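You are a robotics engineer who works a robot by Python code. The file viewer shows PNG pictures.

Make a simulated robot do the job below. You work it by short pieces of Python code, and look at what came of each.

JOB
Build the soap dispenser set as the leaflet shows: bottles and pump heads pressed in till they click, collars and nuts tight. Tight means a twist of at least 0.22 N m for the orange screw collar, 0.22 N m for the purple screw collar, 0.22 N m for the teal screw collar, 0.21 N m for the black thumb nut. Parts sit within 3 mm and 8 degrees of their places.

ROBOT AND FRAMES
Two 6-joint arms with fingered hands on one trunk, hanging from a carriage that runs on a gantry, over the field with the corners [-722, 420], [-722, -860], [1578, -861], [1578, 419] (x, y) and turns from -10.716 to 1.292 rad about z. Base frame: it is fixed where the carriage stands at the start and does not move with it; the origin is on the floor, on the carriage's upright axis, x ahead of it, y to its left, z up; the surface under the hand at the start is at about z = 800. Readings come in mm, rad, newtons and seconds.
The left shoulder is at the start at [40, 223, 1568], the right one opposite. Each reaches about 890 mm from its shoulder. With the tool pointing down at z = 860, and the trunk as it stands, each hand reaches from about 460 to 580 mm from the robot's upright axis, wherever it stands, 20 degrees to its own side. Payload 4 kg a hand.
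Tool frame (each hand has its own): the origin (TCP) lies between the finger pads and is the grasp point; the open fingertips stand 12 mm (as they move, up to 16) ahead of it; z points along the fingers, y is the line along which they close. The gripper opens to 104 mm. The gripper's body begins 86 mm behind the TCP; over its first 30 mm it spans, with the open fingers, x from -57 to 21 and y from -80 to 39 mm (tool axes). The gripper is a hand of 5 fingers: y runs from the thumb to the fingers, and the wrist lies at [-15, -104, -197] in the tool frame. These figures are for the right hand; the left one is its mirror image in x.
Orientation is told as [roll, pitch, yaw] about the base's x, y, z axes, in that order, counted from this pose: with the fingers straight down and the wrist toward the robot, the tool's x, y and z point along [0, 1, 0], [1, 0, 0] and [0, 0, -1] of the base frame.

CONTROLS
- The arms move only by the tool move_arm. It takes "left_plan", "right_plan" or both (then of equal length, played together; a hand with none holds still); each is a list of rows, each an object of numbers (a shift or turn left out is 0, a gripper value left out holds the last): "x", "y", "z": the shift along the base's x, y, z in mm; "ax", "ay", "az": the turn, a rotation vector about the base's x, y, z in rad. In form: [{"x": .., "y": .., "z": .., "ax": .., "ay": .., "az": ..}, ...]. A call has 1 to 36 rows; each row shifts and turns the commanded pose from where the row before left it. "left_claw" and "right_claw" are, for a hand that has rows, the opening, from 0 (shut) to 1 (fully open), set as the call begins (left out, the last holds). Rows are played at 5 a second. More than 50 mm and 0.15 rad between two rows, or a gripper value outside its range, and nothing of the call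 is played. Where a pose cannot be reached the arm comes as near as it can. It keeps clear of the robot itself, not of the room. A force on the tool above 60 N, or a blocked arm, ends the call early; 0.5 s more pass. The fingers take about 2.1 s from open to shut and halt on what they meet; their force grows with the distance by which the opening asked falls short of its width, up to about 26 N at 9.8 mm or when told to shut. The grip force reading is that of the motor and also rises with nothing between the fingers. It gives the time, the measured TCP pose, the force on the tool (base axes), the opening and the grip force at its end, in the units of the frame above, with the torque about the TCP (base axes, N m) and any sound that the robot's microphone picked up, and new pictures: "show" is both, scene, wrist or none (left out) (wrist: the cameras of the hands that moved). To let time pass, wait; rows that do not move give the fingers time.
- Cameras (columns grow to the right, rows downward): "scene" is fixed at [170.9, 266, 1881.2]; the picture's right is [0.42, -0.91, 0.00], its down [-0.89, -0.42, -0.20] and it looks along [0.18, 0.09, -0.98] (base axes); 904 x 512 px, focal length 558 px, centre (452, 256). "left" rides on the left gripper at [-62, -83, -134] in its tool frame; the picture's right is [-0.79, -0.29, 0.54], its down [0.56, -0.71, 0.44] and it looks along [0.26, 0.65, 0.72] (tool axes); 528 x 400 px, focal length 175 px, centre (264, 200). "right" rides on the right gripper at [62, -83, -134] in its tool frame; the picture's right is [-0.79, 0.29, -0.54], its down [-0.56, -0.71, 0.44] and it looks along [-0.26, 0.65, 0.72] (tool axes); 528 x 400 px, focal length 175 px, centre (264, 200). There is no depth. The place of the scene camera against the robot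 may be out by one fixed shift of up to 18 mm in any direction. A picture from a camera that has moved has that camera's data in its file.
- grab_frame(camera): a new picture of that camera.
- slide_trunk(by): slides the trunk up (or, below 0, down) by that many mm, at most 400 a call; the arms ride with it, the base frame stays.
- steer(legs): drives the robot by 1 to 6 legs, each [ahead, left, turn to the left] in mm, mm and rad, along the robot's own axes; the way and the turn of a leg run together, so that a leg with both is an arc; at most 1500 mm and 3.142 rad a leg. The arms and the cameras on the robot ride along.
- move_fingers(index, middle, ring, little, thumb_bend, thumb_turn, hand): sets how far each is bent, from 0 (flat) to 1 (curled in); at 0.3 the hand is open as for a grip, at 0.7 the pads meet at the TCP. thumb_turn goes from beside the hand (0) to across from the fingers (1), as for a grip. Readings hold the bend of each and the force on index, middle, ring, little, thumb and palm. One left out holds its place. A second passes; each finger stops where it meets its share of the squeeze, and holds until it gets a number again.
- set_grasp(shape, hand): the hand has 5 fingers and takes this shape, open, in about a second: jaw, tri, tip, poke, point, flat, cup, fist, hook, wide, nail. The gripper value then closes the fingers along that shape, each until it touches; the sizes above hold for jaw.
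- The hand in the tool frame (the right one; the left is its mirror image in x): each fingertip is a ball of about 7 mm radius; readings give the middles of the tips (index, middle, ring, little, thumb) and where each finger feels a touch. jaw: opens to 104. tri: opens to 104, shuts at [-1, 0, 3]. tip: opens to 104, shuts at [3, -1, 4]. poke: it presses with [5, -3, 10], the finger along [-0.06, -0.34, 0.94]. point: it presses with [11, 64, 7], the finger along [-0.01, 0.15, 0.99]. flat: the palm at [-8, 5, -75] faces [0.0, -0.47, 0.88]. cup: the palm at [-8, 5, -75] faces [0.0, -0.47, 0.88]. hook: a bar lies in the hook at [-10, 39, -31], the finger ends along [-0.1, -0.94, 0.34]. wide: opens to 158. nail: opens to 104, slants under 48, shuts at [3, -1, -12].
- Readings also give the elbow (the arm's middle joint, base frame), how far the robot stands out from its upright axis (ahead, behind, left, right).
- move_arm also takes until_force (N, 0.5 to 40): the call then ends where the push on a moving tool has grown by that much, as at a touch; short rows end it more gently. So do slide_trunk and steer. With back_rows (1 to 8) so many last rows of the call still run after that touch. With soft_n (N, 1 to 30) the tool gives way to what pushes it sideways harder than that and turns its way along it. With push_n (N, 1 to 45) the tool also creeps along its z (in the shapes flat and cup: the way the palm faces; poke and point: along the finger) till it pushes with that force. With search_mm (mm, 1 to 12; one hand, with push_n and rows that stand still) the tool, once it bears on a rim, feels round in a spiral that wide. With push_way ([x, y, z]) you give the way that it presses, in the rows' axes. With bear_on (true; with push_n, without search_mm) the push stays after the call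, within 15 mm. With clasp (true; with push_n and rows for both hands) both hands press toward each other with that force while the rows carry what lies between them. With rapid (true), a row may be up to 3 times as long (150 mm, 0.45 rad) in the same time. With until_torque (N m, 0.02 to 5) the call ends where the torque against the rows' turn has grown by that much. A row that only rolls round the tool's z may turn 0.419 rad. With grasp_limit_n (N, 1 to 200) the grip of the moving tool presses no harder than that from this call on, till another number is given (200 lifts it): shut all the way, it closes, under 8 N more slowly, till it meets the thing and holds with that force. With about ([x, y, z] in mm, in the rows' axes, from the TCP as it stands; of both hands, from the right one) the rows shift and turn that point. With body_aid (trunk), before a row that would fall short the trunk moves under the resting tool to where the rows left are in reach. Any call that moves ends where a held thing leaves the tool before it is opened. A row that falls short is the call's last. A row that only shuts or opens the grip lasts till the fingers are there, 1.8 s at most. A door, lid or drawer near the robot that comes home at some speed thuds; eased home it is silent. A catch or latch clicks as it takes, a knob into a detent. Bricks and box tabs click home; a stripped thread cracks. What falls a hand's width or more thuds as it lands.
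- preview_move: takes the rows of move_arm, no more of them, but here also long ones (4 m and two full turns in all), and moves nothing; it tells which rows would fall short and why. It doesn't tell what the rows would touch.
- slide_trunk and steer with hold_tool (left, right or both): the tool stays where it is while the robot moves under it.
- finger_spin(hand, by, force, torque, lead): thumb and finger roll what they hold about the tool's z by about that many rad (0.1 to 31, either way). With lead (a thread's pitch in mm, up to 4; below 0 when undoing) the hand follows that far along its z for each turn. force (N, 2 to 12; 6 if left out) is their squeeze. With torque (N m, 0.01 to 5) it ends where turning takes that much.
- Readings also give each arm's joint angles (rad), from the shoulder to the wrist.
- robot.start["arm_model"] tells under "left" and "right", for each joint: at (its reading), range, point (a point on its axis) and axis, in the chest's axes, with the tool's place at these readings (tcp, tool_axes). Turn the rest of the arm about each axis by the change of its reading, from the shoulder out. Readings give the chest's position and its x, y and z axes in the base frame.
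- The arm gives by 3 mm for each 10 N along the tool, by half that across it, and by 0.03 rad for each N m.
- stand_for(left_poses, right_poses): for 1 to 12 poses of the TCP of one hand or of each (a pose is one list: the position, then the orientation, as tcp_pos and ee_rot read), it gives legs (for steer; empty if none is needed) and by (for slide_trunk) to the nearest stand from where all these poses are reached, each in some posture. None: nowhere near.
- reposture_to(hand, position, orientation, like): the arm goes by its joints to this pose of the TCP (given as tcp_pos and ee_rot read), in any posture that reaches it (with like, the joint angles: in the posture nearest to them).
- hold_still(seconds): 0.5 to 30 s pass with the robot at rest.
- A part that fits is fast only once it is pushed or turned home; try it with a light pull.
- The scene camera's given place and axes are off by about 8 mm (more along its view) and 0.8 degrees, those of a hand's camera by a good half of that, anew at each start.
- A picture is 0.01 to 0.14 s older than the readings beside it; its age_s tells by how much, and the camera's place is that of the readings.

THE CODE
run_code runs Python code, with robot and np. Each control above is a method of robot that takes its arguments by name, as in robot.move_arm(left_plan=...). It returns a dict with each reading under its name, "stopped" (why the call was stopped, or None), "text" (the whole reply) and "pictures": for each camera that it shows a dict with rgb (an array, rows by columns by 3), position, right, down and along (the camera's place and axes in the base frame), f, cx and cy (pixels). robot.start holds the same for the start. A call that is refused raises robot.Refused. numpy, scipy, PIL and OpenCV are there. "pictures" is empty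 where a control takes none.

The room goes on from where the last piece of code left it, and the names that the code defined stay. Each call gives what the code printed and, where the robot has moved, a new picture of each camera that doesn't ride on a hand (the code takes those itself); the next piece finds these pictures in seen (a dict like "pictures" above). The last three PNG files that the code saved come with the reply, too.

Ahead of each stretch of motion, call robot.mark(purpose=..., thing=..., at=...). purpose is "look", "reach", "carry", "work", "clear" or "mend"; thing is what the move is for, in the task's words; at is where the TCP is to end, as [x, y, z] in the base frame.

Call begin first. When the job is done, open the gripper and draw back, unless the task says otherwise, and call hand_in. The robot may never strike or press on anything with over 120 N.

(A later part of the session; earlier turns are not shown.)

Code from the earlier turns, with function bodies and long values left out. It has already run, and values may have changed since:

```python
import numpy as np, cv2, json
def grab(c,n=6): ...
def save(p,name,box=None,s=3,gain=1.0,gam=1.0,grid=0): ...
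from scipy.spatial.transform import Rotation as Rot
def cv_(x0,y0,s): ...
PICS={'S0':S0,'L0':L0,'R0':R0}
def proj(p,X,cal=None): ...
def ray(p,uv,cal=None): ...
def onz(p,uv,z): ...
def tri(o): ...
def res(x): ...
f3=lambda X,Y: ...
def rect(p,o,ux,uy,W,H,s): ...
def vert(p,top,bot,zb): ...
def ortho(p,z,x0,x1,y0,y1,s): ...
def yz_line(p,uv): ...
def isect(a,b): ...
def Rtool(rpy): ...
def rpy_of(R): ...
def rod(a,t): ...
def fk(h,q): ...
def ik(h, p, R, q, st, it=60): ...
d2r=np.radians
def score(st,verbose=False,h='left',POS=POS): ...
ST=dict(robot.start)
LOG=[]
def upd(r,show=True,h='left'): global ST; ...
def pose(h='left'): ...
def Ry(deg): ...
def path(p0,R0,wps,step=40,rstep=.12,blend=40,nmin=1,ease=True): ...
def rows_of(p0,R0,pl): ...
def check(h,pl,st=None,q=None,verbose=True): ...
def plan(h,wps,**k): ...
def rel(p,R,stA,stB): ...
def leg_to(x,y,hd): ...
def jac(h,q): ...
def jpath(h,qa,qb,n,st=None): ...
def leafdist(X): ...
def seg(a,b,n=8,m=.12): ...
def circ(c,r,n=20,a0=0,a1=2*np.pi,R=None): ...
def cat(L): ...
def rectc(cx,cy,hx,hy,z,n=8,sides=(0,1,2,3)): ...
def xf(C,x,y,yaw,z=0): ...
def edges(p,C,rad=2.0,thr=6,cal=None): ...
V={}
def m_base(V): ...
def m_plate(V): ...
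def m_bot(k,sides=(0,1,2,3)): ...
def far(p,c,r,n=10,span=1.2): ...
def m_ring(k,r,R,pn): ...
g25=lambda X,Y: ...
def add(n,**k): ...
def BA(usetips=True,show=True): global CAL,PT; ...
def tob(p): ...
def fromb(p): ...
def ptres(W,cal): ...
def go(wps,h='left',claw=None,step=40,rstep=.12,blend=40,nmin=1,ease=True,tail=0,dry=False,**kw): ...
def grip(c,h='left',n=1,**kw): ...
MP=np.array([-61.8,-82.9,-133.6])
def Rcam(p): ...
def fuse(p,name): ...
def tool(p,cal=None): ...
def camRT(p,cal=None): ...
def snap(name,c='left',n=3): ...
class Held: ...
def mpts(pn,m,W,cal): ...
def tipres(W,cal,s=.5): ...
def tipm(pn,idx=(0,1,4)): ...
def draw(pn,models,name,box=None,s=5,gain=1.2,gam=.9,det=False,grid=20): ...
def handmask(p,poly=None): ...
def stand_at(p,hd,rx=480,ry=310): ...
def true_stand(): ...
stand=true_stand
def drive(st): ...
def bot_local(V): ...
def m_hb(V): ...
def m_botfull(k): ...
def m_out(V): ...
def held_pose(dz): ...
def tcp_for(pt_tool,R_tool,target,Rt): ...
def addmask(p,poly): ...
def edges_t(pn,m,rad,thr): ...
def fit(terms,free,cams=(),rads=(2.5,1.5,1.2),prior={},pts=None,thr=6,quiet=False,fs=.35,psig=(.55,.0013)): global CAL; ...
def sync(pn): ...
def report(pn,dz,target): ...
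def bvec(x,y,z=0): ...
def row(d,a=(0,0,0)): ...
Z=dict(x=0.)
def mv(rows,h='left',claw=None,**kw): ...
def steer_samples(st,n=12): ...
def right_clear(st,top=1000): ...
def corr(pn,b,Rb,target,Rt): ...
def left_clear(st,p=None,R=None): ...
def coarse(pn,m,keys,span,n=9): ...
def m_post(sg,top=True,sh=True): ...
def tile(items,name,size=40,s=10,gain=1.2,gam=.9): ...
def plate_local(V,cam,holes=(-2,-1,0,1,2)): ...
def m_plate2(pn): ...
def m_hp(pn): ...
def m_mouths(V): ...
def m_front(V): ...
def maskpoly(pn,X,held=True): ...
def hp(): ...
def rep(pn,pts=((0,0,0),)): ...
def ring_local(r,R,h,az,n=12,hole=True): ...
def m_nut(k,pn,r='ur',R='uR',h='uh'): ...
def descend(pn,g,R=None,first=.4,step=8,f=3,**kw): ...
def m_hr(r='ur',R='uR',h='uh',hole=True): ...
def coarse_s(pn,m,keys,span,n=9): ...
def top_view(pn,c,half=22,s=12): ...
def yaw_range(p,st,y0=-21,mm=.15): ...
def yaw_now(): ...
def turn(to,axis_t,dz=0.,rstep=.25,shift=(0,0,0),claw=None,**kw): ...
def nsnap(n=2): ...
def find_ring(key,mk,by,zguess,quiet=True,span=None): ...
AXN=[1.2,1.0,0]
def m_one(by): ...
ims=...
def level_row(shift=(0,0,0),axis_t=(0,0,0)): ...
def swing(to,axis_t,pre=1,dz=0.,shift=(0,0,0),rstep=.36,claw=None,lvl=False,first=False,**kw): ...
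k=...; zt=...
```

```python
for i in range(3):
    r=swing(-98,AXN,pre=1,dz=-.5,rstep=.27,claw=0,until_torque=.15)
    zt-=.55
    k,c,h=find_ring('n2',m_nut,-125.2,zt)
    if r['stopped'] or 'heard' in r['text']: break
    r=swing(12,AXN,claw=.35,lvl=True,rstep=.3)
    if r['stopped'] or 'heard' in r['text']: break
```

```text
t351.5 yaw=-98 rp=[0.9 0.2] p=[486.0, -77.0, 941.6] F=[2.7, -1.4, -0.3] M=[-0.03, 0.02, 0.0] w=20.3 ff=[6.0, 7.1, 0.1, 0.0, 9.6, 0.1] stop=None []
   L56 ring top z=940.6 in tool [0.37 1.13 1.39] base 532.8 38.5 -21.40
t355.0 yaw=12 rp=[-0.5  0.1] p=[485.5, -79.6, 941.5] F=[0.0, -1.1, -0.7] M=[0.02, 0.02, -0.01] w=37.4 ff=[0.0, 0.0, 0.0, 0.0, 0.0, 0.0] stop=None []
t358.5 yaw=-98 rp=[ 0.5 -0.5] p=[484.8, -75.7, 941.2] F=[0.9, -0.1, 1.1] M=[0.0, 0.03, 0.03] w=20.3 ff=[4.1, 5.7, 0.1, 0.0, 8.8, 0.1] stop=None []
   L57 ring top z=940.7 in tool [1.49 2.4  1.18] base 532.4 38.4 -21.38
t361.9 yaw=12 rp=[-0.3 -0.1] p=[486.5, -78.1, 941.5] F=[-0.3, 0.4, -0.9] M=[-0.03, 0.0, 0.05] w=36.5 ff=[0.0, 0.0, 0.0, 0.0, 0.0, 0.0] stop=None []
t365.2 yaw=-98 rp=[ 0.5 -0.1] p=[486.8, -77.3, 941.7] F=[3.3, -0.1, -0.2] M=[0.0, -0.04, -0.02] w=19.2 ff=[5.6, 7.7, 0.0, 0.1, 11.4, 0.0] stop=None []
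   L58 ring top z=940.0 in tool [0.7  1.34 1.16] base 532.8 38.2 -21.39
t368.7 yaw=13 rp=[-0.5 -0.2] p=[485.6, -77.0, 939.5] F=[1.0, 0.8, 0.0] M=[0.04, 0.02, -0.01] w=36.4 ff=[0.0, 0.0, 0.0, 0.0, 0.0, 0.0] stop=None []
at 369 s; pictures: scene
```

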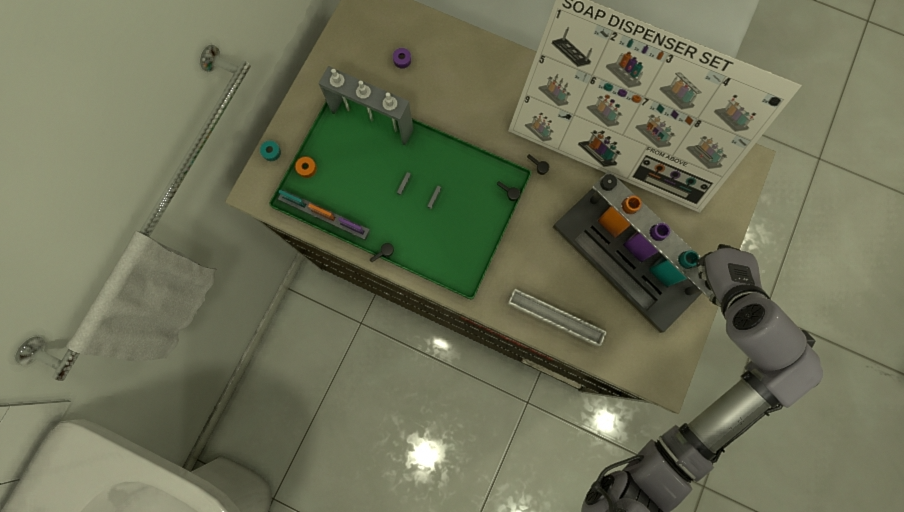

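```python
for i in range(4):
    r=swing(-98,AXN,pre=2,dz=-.4,rstep=.18,claw=0,until_torque=.15,grasp_limit_n=20)
    zt-=.4
    k,c,h=find_ring('n2',m_nut,-125.2,zt)
    if r['stopped'] or 'heard' in r['text'] or ST['left_moment'][2]>.1: break
    r=swing(12,AXN,claw=.35,lvl=True,rstep=.3)
    if r['stopped'] or 'heard' in r['text']: break
draw(k,[m_nut('n2',k)],'a.png',(230,200,330,300),8,1.4,.8)
```

```text
t372.8 yaw=-98 rp=[ 0.9 -0.5] p=[485.6, -76.0, 939.0] F=[3.0, 0.8, -0.2] M=[-0.02, 0.01, 0.06] w=18.6 ff=[8.7, 9.7, 0.0, 0.0, 17.5, 0.1] stop=None []
   L59 ring top z=938.4 in tool [1.66 2.58 0.96] base 532.1 38.2 -21.38
t376.3 yaw=12 rp=[-0.3  0.5] p=[484.6, -78.6, 939.0] F=[-0.2, -0.1, 0.4] M=[-0.01, 0.03, 0.01] w=36.9 ff=[0.1, 0.0, 0.0, 0.1, 0.0, 0.0] stop=None []
t379.4 yaw=-35 rp=[-0.3 -0.2] p=[485.7, -79.1, 938.8] F=[2.0, 0.0, 0.0] M=[0.01, 0.01, 0.12] w=17.3 ff=[9.2, 12.9, 0.0, 0.0, 21.2, 0.1] stop=stopped in row 8 (left hand): the torque grew by the amount asked; the commanded pose is now the measured one []
   L60 ring top z=938.3 in tool [0.83 1.43 1.07] base 532.4 37.8 -21.50
a.png box [230, 200, 330, 300] s 8
at 379 s; pictures: scene, a.png
```

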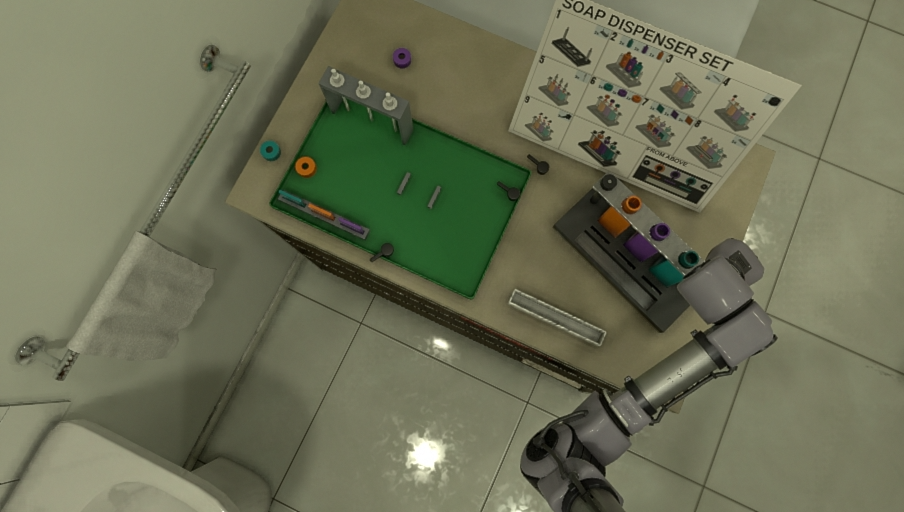

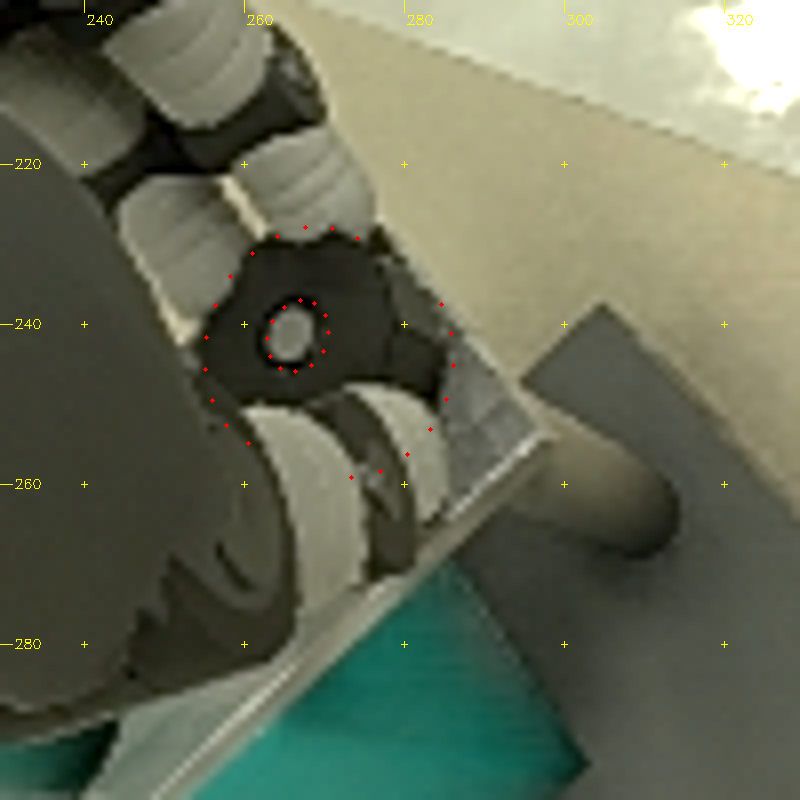

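```python
y0=yaw_now();ab=(pose()[1]@np.array(AXN)).tolist()
r=mv([Z]+[row((0,0,0),(0,0,-.04))]*22,about=ab,until_torque=.2,grasp_limit_n=200)
print('turned',yaw_now()-y0)
k,c,h=find_ring('n2',m_nut,-125.2,938.5)
```

```text
t382.8 stop=stopped in row 8 (left hand): the torque grew by the amount asked; the commanded pose is now the measured one p=[484.9 -78.1 939.6] rpy=[  0.   -0.5 -47.6] F=[-1.2, -0.6, 0.3] M=[0.0, -0.03, 0.33] w=15.9 gf=26.0 ff=[10.7, 17.1, 0.0, 0.0, 30.0, 0.0]
   left_touch: [[-5.5, 12.1, 3.7], [8.6, 12.1, 4.1], -, -, [1.5, -11.8, 3.0]]
   left joints allow a turn about the tool's z of: [1.396, -2.443]
   stopped in row 8 (left hand): the torque grew by the amount asked; the commanded pose is now the measured one
turned -12.77695883141736
   L61 ring top z=939.3 in tool [1.8  1.84 0.13] base 532.7 38.0 -21.56
at 383 s; pictures: scene
```

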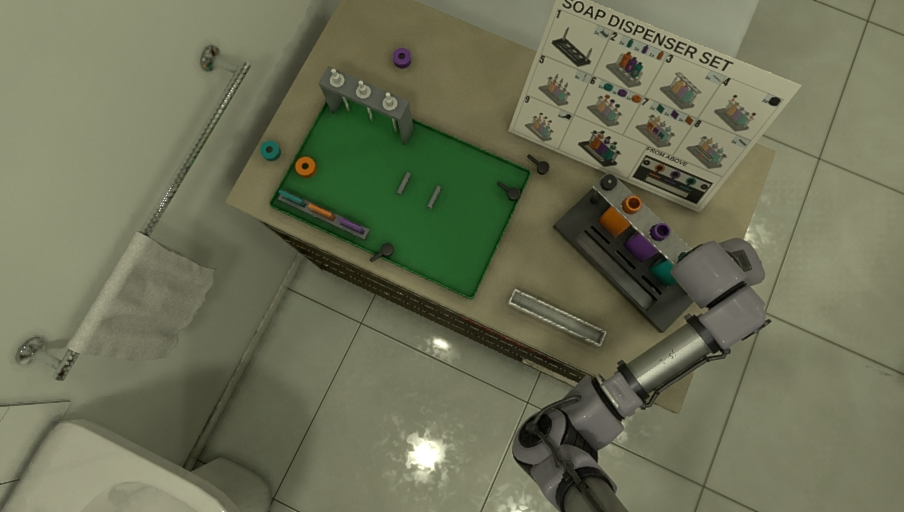

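```python
sync(k);p0,_=pose()
robot.mark(purpose='clear',thing='black thumb nut',at=(p0+[0,0,25]).tolist())
mv([Z]*2,claw=0.37)
g=fromb([-.9,-67.3,942])-Ry(-21)@np.array([1.2,1.0,0])
robot.mark(purpose='mend',thing='teal bottle',at=g.tolist())
go([(p0+[0,0,28],None),((g[0],g[1],968),Ry(-21)),((g[0],g[1],960),None)],step=20,blend=[10,6])
k=nsnap();V.update(mx=-.9,my=.7,mzz=945.3)
fit([(k,m_front),(k,m_one(-V['pitch']))],['mx','my'],(k,),rads=(2,1.2),thr=5,prior=dict(mx=1.,my=1.))
g=fromb([V['mx'],-V['pitch']+V['my'],942])-Ry(-21)@np.array([1.2,1.0,0])
descend(k,g,Ry(-21),step=6)
grip(0,n=4)
r=mv([Z]*7,push_n=20)
```

```text
t384.5 stop=None p=[485.2 -77.8 939.6] rpy=[ -0.1  -0.4 -48.1] F=[-0.2, -0.1, -0.4] M=[0.01, -0.01, 0.05] w=36.9 gf=0.1 ff=[0.0, 0.0, 0.1, 0.1, 0.0, 0.1]
   left_mean force: [-0.3, -0.45, 0.3]
   right_mean force: [0.0, 0.28, 0.13]
   left joints allow a turn about the tool's z of: [1.396, -2.443]
t386.4 stop=None p=[504.3 -24.4 961.2] rpy=[ -0.2  -0.2 -20.8] F=[-0.1, 0.1, -0.6] M=[-0.01, 0.0, -0.02] w=37.1 gf=0.1 ff=[0.1, 0.0, 0.0, 0.0, 0.0, 0.0]
   left joints allow a turn about the tool's z of: [1.745, -1.92]
mx=-1.83(0.27), my=-0.37(0.28)
L62 [-0.39 -0.93 -0.07] [-0.08  0.04  0.04] sd [0.2  0.2  0.31]
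L62:77:0.13 L62:24:0.06
t387.6 stop=None p=[505.6 -27.9 941.6] rpy=[  0.1   0.2 -21.1] F=[0.0, -0.1, -0.6] M=[0.02, 0.01, -0.03] w=37.1 gf=0.0 ff=[0.0, 0.0, 0.0, 0.0, 0.0, 0.0]
   left joints allow a turn about the tool's z of: [1.745, -2.094]
t389.4 stop=None p=[504.6 -27.1 940.2] rpy=[  0.1   0.3 -20.9] F=[0.7, 0.3, -0.2] M=[0.0, -0.02, 0.06] w=16.7 gf=26.3 ff=[11.6, 12.5, 0.0, 0.1, 22.7, 0.0]
   left_mean force: [0.09, -0.09, 0.0]
   left_touch: [[-4.7, 11.0, 4.0], [8.7, 13.6, 3.0], -, -, [0.0, -10.7, 1.5]]
   right_mean force: [-0.17, -0.01, 0.12]
   left joints allow a turn about the tool's z of: [1.745, -2.094]
   tips [[-7.1, 14.2, 3.7], [10.3, 17.3, 3.1], [25.6, -7.1, -63.4], [41.7, -9.7, -67.4], [-0.1, -14.6, 1.5]]
t391.3 stop=None p=[507.5 -27.9 938.5] rpy=[  0.5  -0.5 -21. ] F=[-5.0, -1.1, 20.5] M=[0.04, 0.06, 0.01] w=17.7 gf=26.0 ff=[12.3, 12.6, 0.1, 0.1, 28.8, 0.0]
   left_mean force: [-5.02, -1.0, 16.08]
   left_touch: [[-4.6, 8.5, 2.8], [7.3, 11.0, 2.0], -, -, [-0.6, -12.7, 2.6]]
   right_mean force: [0.16, -0.1, -0.03]
   left joints allow a turn about the tool's z of: [1.92, -2.094]
   heard: snap
at 391 s; pictures: scene
```

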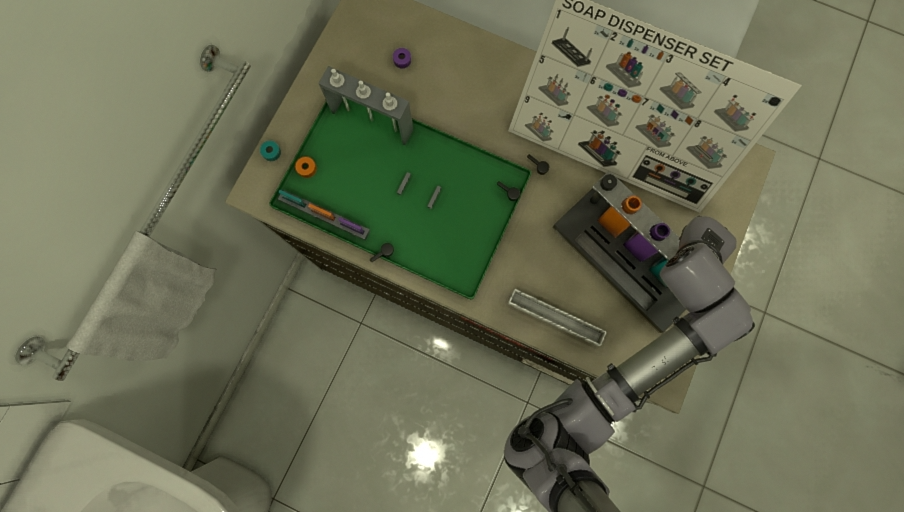

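```python
robot.mark(purpose='clear',thing='teal bottle',at=(pose()[0]+[0,0,50]).tolist())
mv([row((0,0,3.4))]*3)
mv([Z]*2,claw=0.35)
V.update(ux=552.,u1y=579.3,u2y=634.3,u3y=689.3,fz=931.,fR=13.3,bz2=948.,bR=6.7,tz=964.,tR=4.,tipz=815.,rz=927.7)
def m_pump(i,pn=None):
    def f(V):
        c=lambda z:(V['ux'],V['u%dy'%i],z)
        return cat([circ(c(V['fz']),V['fR'],20),circ(c(V['bz2']),V['bR'],12),circ(c(V['tz']),V['tR'],10)])
    return f
tile([('L19',[m_pump(1)],(552,579,945)),('L19',[m_pump(2)],(552,634,945)),('L12',[m_pump(2)],(552,634,945)),('L13',[m_pump(2)],(552,634,945)),('L3',[m_pump(1)],(552,579,945)),('L12',[m_pump(3)],(552,689,945))],'a.png',60,8)
def m_axis(i): return lambda V: seg((V['ux'],V['u%dy'%i],810),(V['ux'],V['u%dy'%i],920),12,0)
draw('L13',[m_axis(1),m_axis(2),m_axis(3)],'b.png',(240,110,440,250),7)
draw('L3',[m_axis(1),m_axis(2),m_axis(3)],'c.png',(140,280,260,380),9)
```

```text
t392.1 stop=None p=[506.6 -28.5 939.6] rpy=[  0.4  -0.1 -21. ] F=[1.4, -2.0, 0.6] M=[-0.01, -0.07, 0.04] w=16.6 gf=26.3 ff=[12.8, 13.8, 0.0, 0.0, 21.6, 0.0]
   left_touch: [[-5.4, 10.2, 2.6], [9.4, 12.4, 3.0], -, -, [0.2, -11.5, 2.8]]
   left joints allow a turn about the tool's z of: [1.745, -2.094]
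t393.6 stop=None p=[505.4 -26.8 939.4] rpy=[  0.5   0.2 -21.1] F=[-0.8, 0.2, -0.1] M=[0.0, -0.02, -0.03] w=37.8 gf=0.0 ff=[0.0, 0.0, 0.1, 0.0, 0.1, 0.1]
   left_mean force: [1.07, -0.9, -0.04]
   right_mean force: [0.0, -0.13, 0.22]
   left joints allow a turn about the tool's z of: [1.745, -2.094]
b.png box [240, 110, 440, 250] s 7
c.png box [140, 280, 260, 380] s 9
at 394 s; pictures: scene, a.png, b.png, c.png
```

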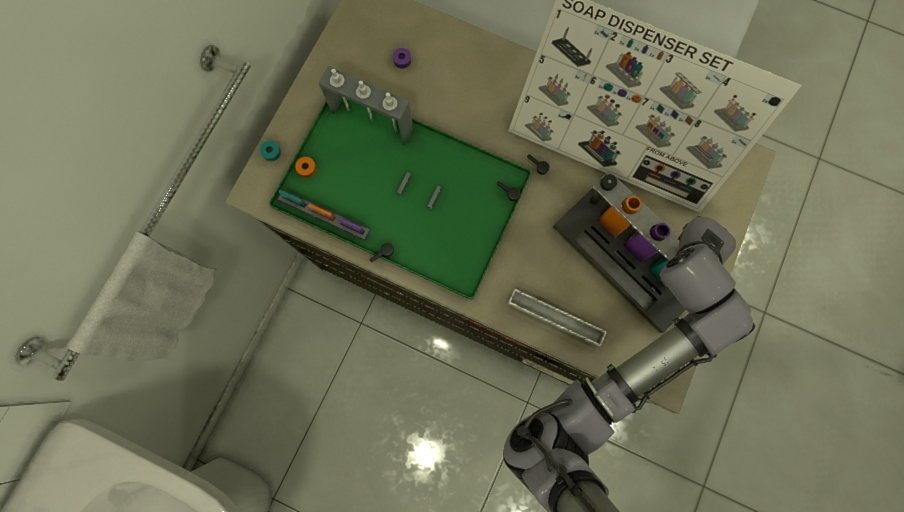

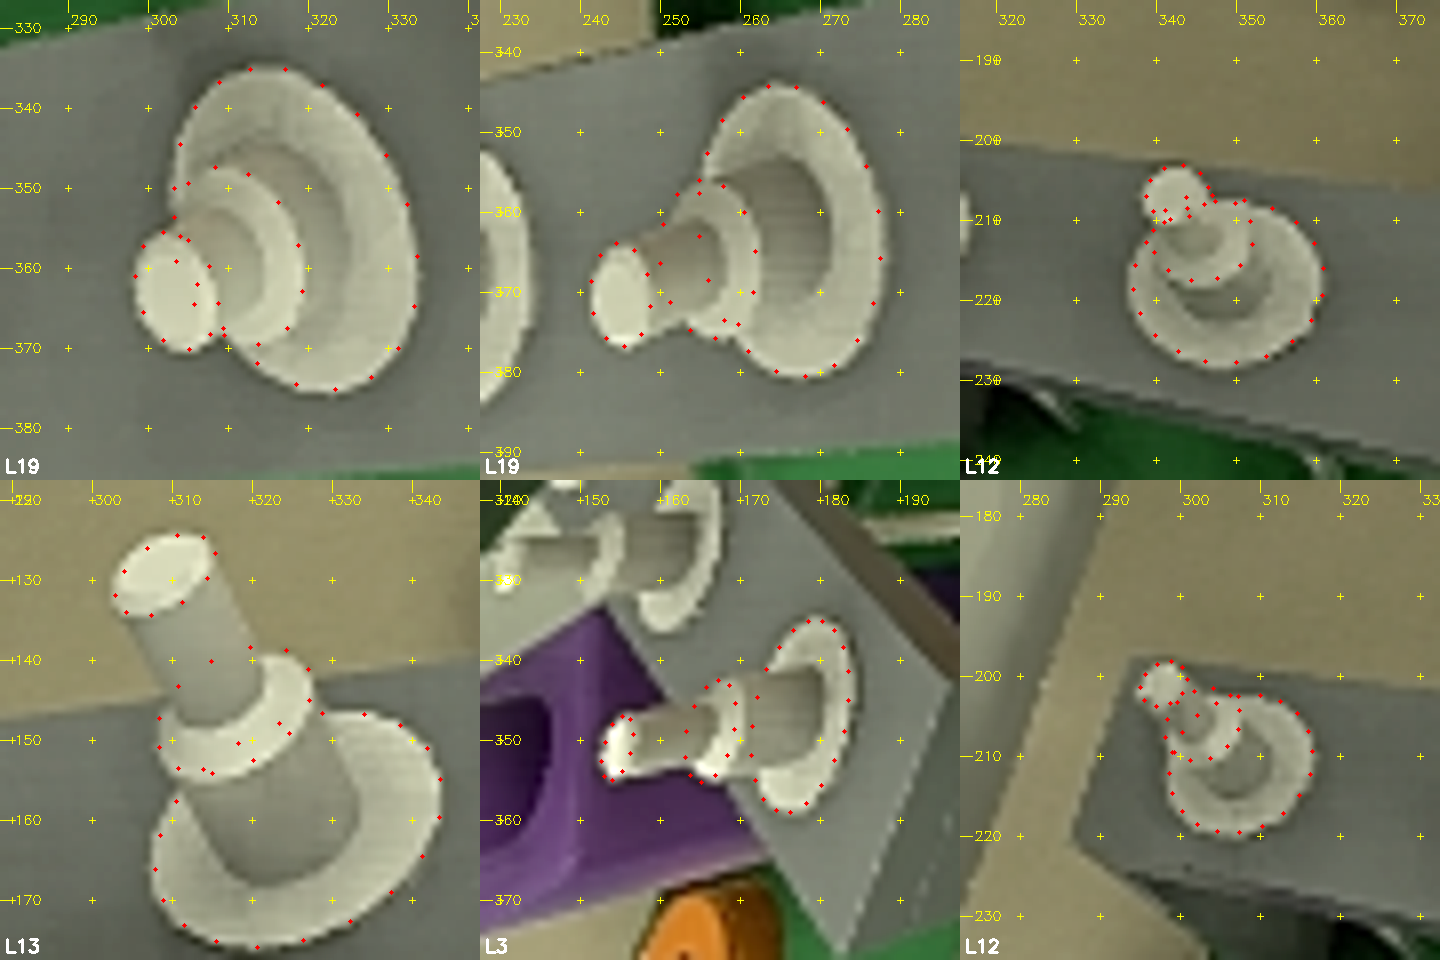

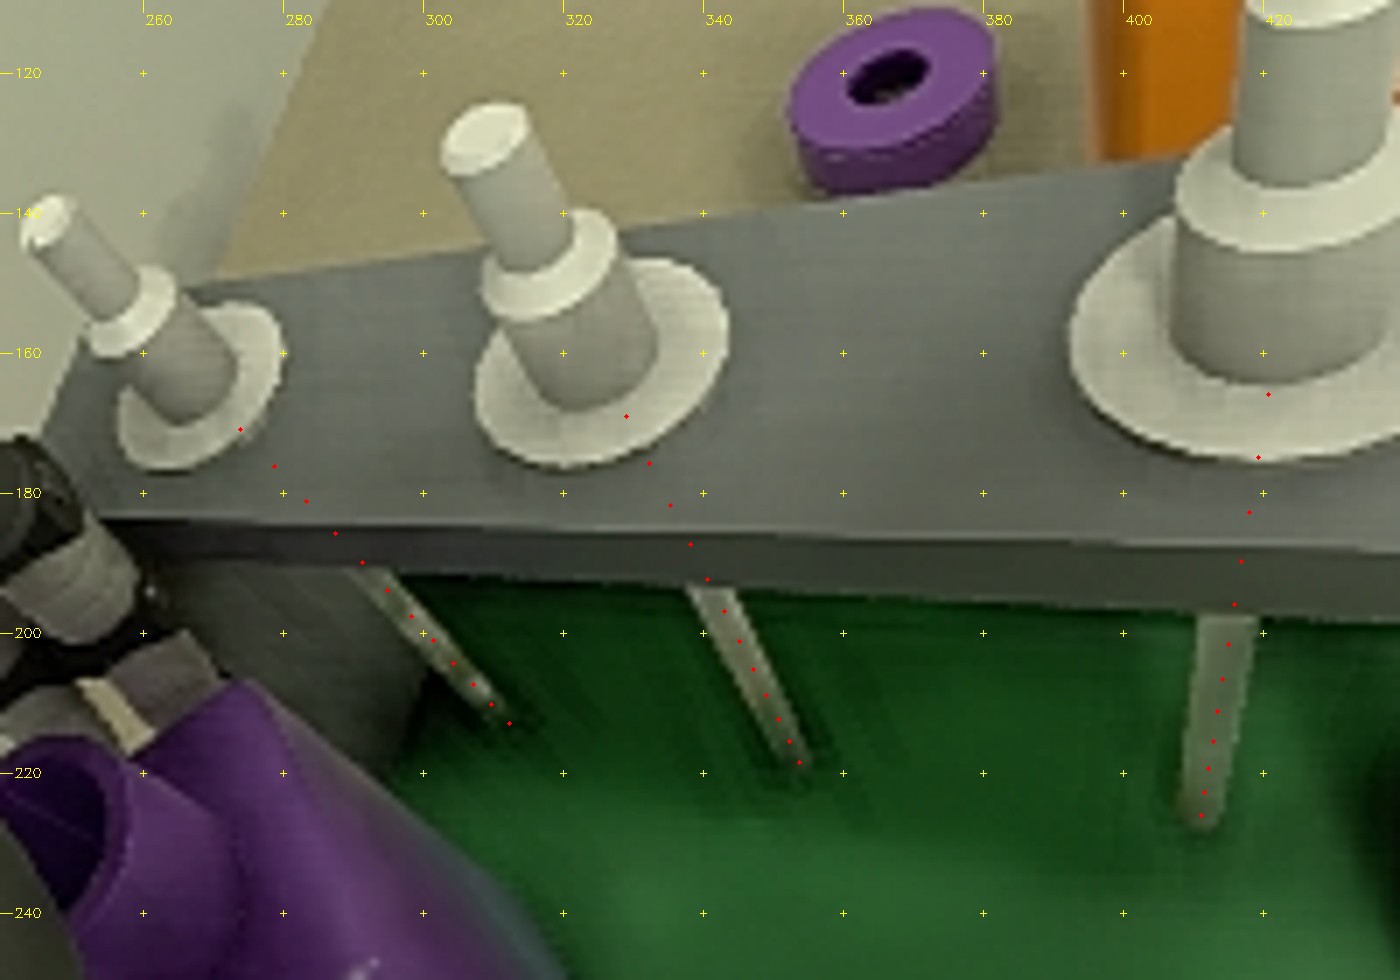

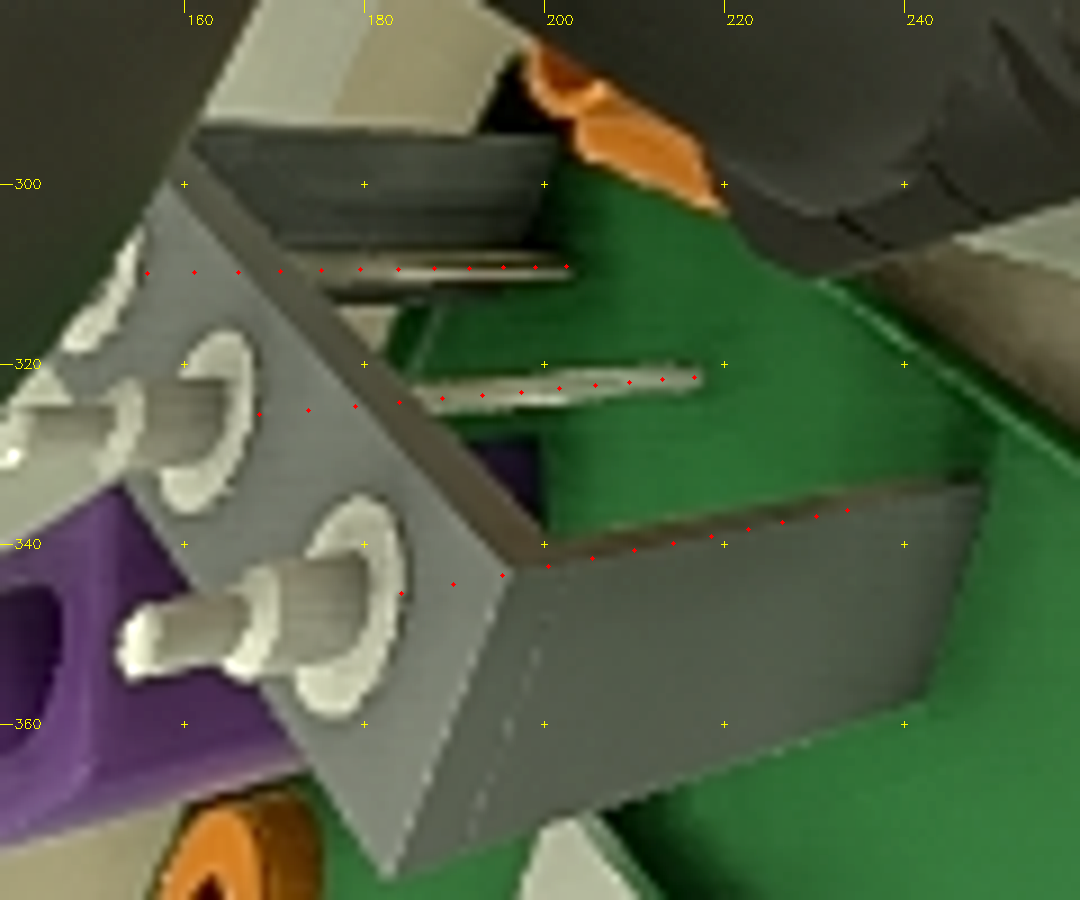

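```python
fit([('L19',m_pump(1)),('L19',m_pump(2)),('L19',m_pump(3)),('L12',m_pump(2)),('L12',m_pump(3)),('L13',m_pump(2)),('L13',m_pump(3)),('L13',m_pump(1)),('L3',m_pump(1))],['ux','u1y','u2y','u3y','fz','fR','bz2','bR','tz','tR'],('L13',),rads=(1.2,),thr=6)
SU=(20,120,d2r(8),stand()[3]);right_clear(SU,990)
for i in(3,1): check('left',[(np.array([V['ux'],V['u%dy'%i],z]),Ry(8)) for z in np.linspace(945,1090,6)],SU,[0,.4,0,1.3,0,-.9,0])
P3=fromb([0,-V['pitch'],0])
for rx,ry in[(480,310),(520,330),(560,380)]: check('left',[(np.array([P3[0],P3[1],z]),Ry(-21)) for z in np.linspace(955,1100,6)],stand_at(P3,-21,rx,ry),[0,.4,0,1.3,0,-.9,0])
pu=np.array([V['ux'],V['u3y'],1000.])
p1,R1=rel(pu,Ry(8),SU,stand());print(p1);left_clear(SU,p1,R1)
```

```text
ux=551.72(0.05), u1y=579.87(0.11), u2y=634.91(0.12), u3y=689.98(0.17), fz=930.06(0.18), fR=13.51(0.04), bz2=946.11(0.21), bR=6.73(0.06), tz=963.16(0.16), tR=4.00(0.05)
L13 [-0.24  0.34 -1.07] [-0.01  0.03  0.01] sd [0.17 0.13 0.21]
L19:39:0.11 L19:36:0.20 L19:33:0.11 L12:39:0.16 L12:37:0.14 L13:34:0.08 L13:33:0.10 L13:30:0.10 L3:32:0.17
right hand: to assembly 51, to leaflet 261, end [ 507. -224.  996.] lowest 960.0
left n=6 err=0.0 margin=0.59 maxjump=0.54 q=[ 0.57  0.58  1.48  0.58 -1.42 -0.05] elbow=[ 182.  558. 1165.] elbow max y=558 min z=1133
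left n=6 err=0.0 margin=0.43 maxjump=0.35 q=[ 0.49  0.35  1.74  0.35 -1.57  0.06] elbow=[ 190.  488. 1121.] elbow max y=488 min z=1091
left n=6 err=0.0 margin=0.20 maxjump=0.67 q=[ 0.25  0.22  2.22  0.21 -1.81  0.14] elbow=[ 197.   82. 1073.] elbow max y=89 min z=1052
left n=6 err=0.0 margin=0.27 maxjump=0.53 q=[ 0.33  0.27  2.07  0.26 -1.74  0.13] elbow=[ 183.   84. 1088.] elbow max y=87 min z=1062
left n=6 err=0.0 margin=0.38 maxjump=0.34 q=[ 0.42  0.4   1.88  0.39 -1.63  0.12] elbow=[ 161.   85. 1115.] elbow max y=85 min z=1082
[ 659.86   16.62 1000.  ]
left: leaflet 31 way [[660.0, 17.0], [666.0, 142.0], [661.0, 267.0], [644.0, 391.0], [615.0, 513.0], [576.0, 632.0]] [ 552.  690. 1000.]
at 394 s; pictures: none, as the robot has not moved
```

```python
SU=(25,110,d2r(5),stand()[3]);right_clear(SU,990)
def goto_pump(i):
    c=np.array([V['ux'],V['u%dy'%i],0])
    robot.mark(purpose='reach',thing='pump with dip tube',at=[c[0],c[1],944])
    p0,_=pose()
    p1,R1=rel((c[0]-45,c[1]-15,1012),Ry(5),SU,stand())
    assert left_clear(SU,p1,R1)>50
    go([((p0[0],p0[1],1005),None),(p1,R1)],step=40,blend=25,claw=.30)
    drive(SU);snap('S15','scene',3)
    g=c-Ry(5)@TRP
    go([((g[0],g[1],1000),Ry(5)),((g[0],g[1],982),None)],step=25,blend=12)
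    k=nsnap()
    fit([(k,m_pump(j)) for j in range(1,i+1)],[],(k,),rads=(2.5,1.2),thr=6)
    return k,g
TRP=np.array([1.0,0.5,0])
k,g=goto_pump(3)
print(ST['left_fingertips'])
draw(k,[m_pump(j) for j in(1,2,3)],'a.png',(220,150,450,320),5)
```

```text
right hand: to assembly 66, to leaflet 296, end [ 493. -259.  996.] lowest 960.0
left: leaflet 92 way [[599.0, 73.0], [603.0, 184.0], [598.0, 296.0], [583.0, 407.0], [559.0, 516.0], [526.0, 623.0]] [ 507.  675. 1012.]
t395.5 stop=None p=[ 599.4   73.5 1009.8] rpy=[  0.1   0.1 -21. ] F=[0.4, -0.3, 0.0] M=[-0.03, -0.02, -0.01] w=30.7 gf=0.0 ff=[0.0, 0.0, 0.1, 0.1, 0.1, 0.1]
   left joints allow a turn about the tool's z of: [1.396, -2.793]
t398.0 stop=None p=[ 500.8  670.1 1010.1] rpy=[ 0.  -0.1  5.4] F=[0.4, -0.1, -0.1] M=[0.02, 0.03, 0.0] w=30.7 gf=0.1 ff=[0.1, 0.1, 0.1, 0.0, 0.1, 0.0]
   stand [  22.8   102.4     0.09 1390.7 ] wanted [  25.    110.      0.09 1391.4 ]
t399.3 stop=None p=[552.  688.6 982.3] rpy=[-0.2  0.1  4.9] F=[-1.1, -0.3, -0.1] M=[0.01, 0.01, -0.03] w=30.7 gf=0.0 ff=[0.1, 0.1, 0.0, 0.1, 0.0, 0.1]
   left joints allow a turn about the tool's z of: [0.873, -2.094]
L63 [-0.41  0.44 -0.36] [-0.    0.01  0.02] sd [0.14 0.09 0.25]
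L63:38:0.10 L63:38:0.12 L63:35:0.09
[[-7.2, 22.4, 4.5], [9.5, 22.0, 4.4], [25.9, -6.8, -55.7], [42.8, -9.8, -62.4], [-0.6, -22.9, 3.5]]
a.png box [220, 150, 450, 320] s 5
at 399 s; pictures: scene, a.png
```

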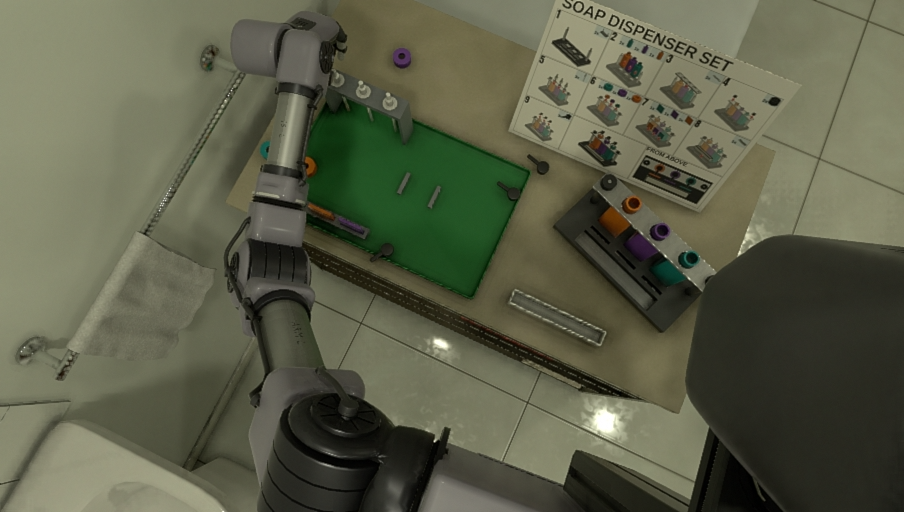

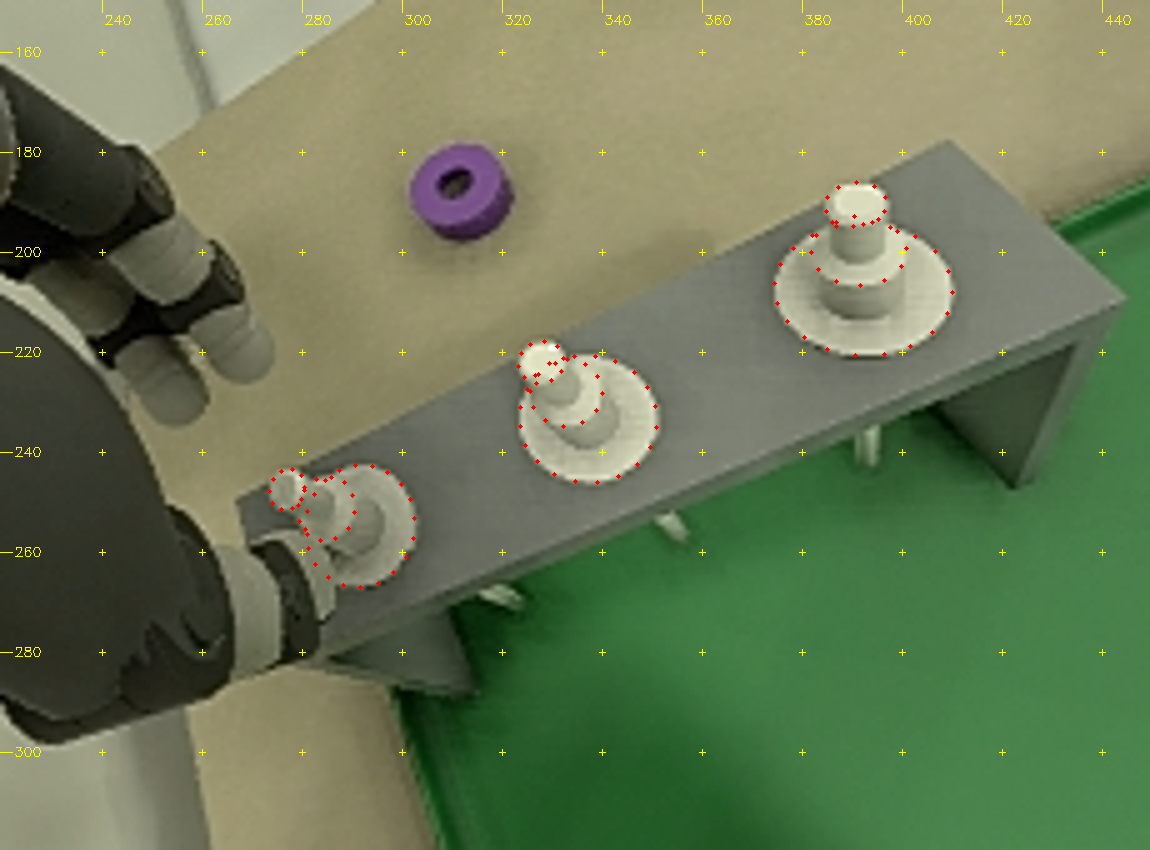

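```python
TRP=np.array([1.2,1.0,0])
def pick_pump(i,k):
    c=np.array([V['ux'],V['u%dy'%i],0]);g=c-Ry(5)@TRP;g[2]=944.3
    descend(k,g,Ry(5),first=.35,step=9)
    assert LOG[-1]['stopped'] is None
    grip(0,n=4,grasp_limit_n=12)
    robot.mark(purpose='carry',thing='pump with dip tube',at=[g[0],g[1],1085])
    p0,_=pose()
    go([(p0+[0,0,30],None)],step=8,ease=False,until_force=6)
    assert LOG[-1]['stopped'] is None
    go([(p0+[0,0,142],None)],step=25)
pick_pump(3,k)
k=nsnap(3)
V.update(tuR=3.,tuL=121.)
def pump_local(V,tube=True):
    # origin: top of flange; tool axes (z down)
    L=[circ((0,0,0),V['fR'],9,d2r(105),d2r(215)),circ((0,0,V['fz']-V['tz']),V['tR'],10)]
    d=np.array([MP[0],MP[1],0]);d/=np.linalg.norm(d);n=np.array([-d[1],d[0],0])
    if tube:
        for s in(-1,1): L.append(seg(n*s*V['tuR']+[0,0,55],n*s*V['tuR']+[0,0,V['tuL']-3],8,0))
    return cat(L)
def m_hu(V):
    X,T=pump_local(V);R=Rot.from_rotvec(d2r([V['hrx'],V['hry'],0])).as_matrix();c=np.array([0,0,-10.])
    return (X-c)@R.T+c+[V['hx'],V['hy'],V['hz']],T@R.T
HU=Held(m_hu)
V.update(hx=1.2,hy=1,hz=14.3,hrx=0,hry=0,hrz=0)
draw(k,[HU],'a.png',(230,200,340,300),11)
```

```text
t401.1 stop=None p=[552.2 689.  943.5] rpy=[-0.2  0.1  4.9] F=[0.8, 0.9, -0.2] M=[-0.01, -0.03, 0.0] w=30.7 gf=0.0 ff=[0.0, 0.2, 0.0, 0.0, 0.0, 0.1]
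   left joints allow a turn about the tool's z of: [0.698, -1.92]
t403.2 stop=None p=[552.1 689.4 944. ] rpy=[-0.2 -0.1  4.9] F=[0.5, -0.5, 0.3] M=[0.04, -0.03, 0.01] w=5.2 gf=12.3 ff=[6.1, 5.7, 0.0, 0.0, 11.4, 0.0]
   left_mean force: [0.16, -0.06, 0.18]
   left_touch: [[-3.1, 4.5, 3.5], [6.3, 5.1, 4.1], -, -, [1.0, -5.2, 2.8]]
   right_mean force: [-0.01, -0.14, -0.28]
   left joints allow a turn about the tool's z of: [0.698, -1.92]
   tips [[-5.6, 7.6, 4.1], [9.9, 7.8, 4.0], [25.8, -7.4, -60.8], [42.5, -9.9, -67.9], [0.5, -10.7, 2.6]]
t404.8 stop=None p=[553.6 689.9 973.9] rpy=[-0.1  0.1  5.2] F=[0.8, -0.2, -0.3] M=[0.0, 0.01, -0.03] w=5.2 gf=12.0 ff=[6.2, 5.8, 0.0, 0.1, 11.4, 0.1]
   left_touch: [[-3.0, 5.6, 4.5], [7.1, 4.8, 4.5], -, -, [1.1, -6.8, 2.8]]
   left joints allow a turn about the tool's z of: [0.698, -2.094]
t406.5 stop=None p=[ 550.5  689.1 1086.7] rpy=[-0.1  0.1  5.2] F=[-0.5, -0.7, 0.8] M=[-0.01, 0.0, 0.0] w=5.2 gf=11.7 ff=[6.2, 6.0, 0.1, 0.0, 11.3, 0.1]
   left_touch: [[-2.8, 4.2, 3.5], [7.4, 4.7, 4.6], -, -, [1.4, -6.3, 3.3]]
   left joints allow a turn about the tool's z of: [1.047, -2.269]
a.png box [230, 200, 340, 300] s 11
at 406 s; pictures: scene, a.png
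```

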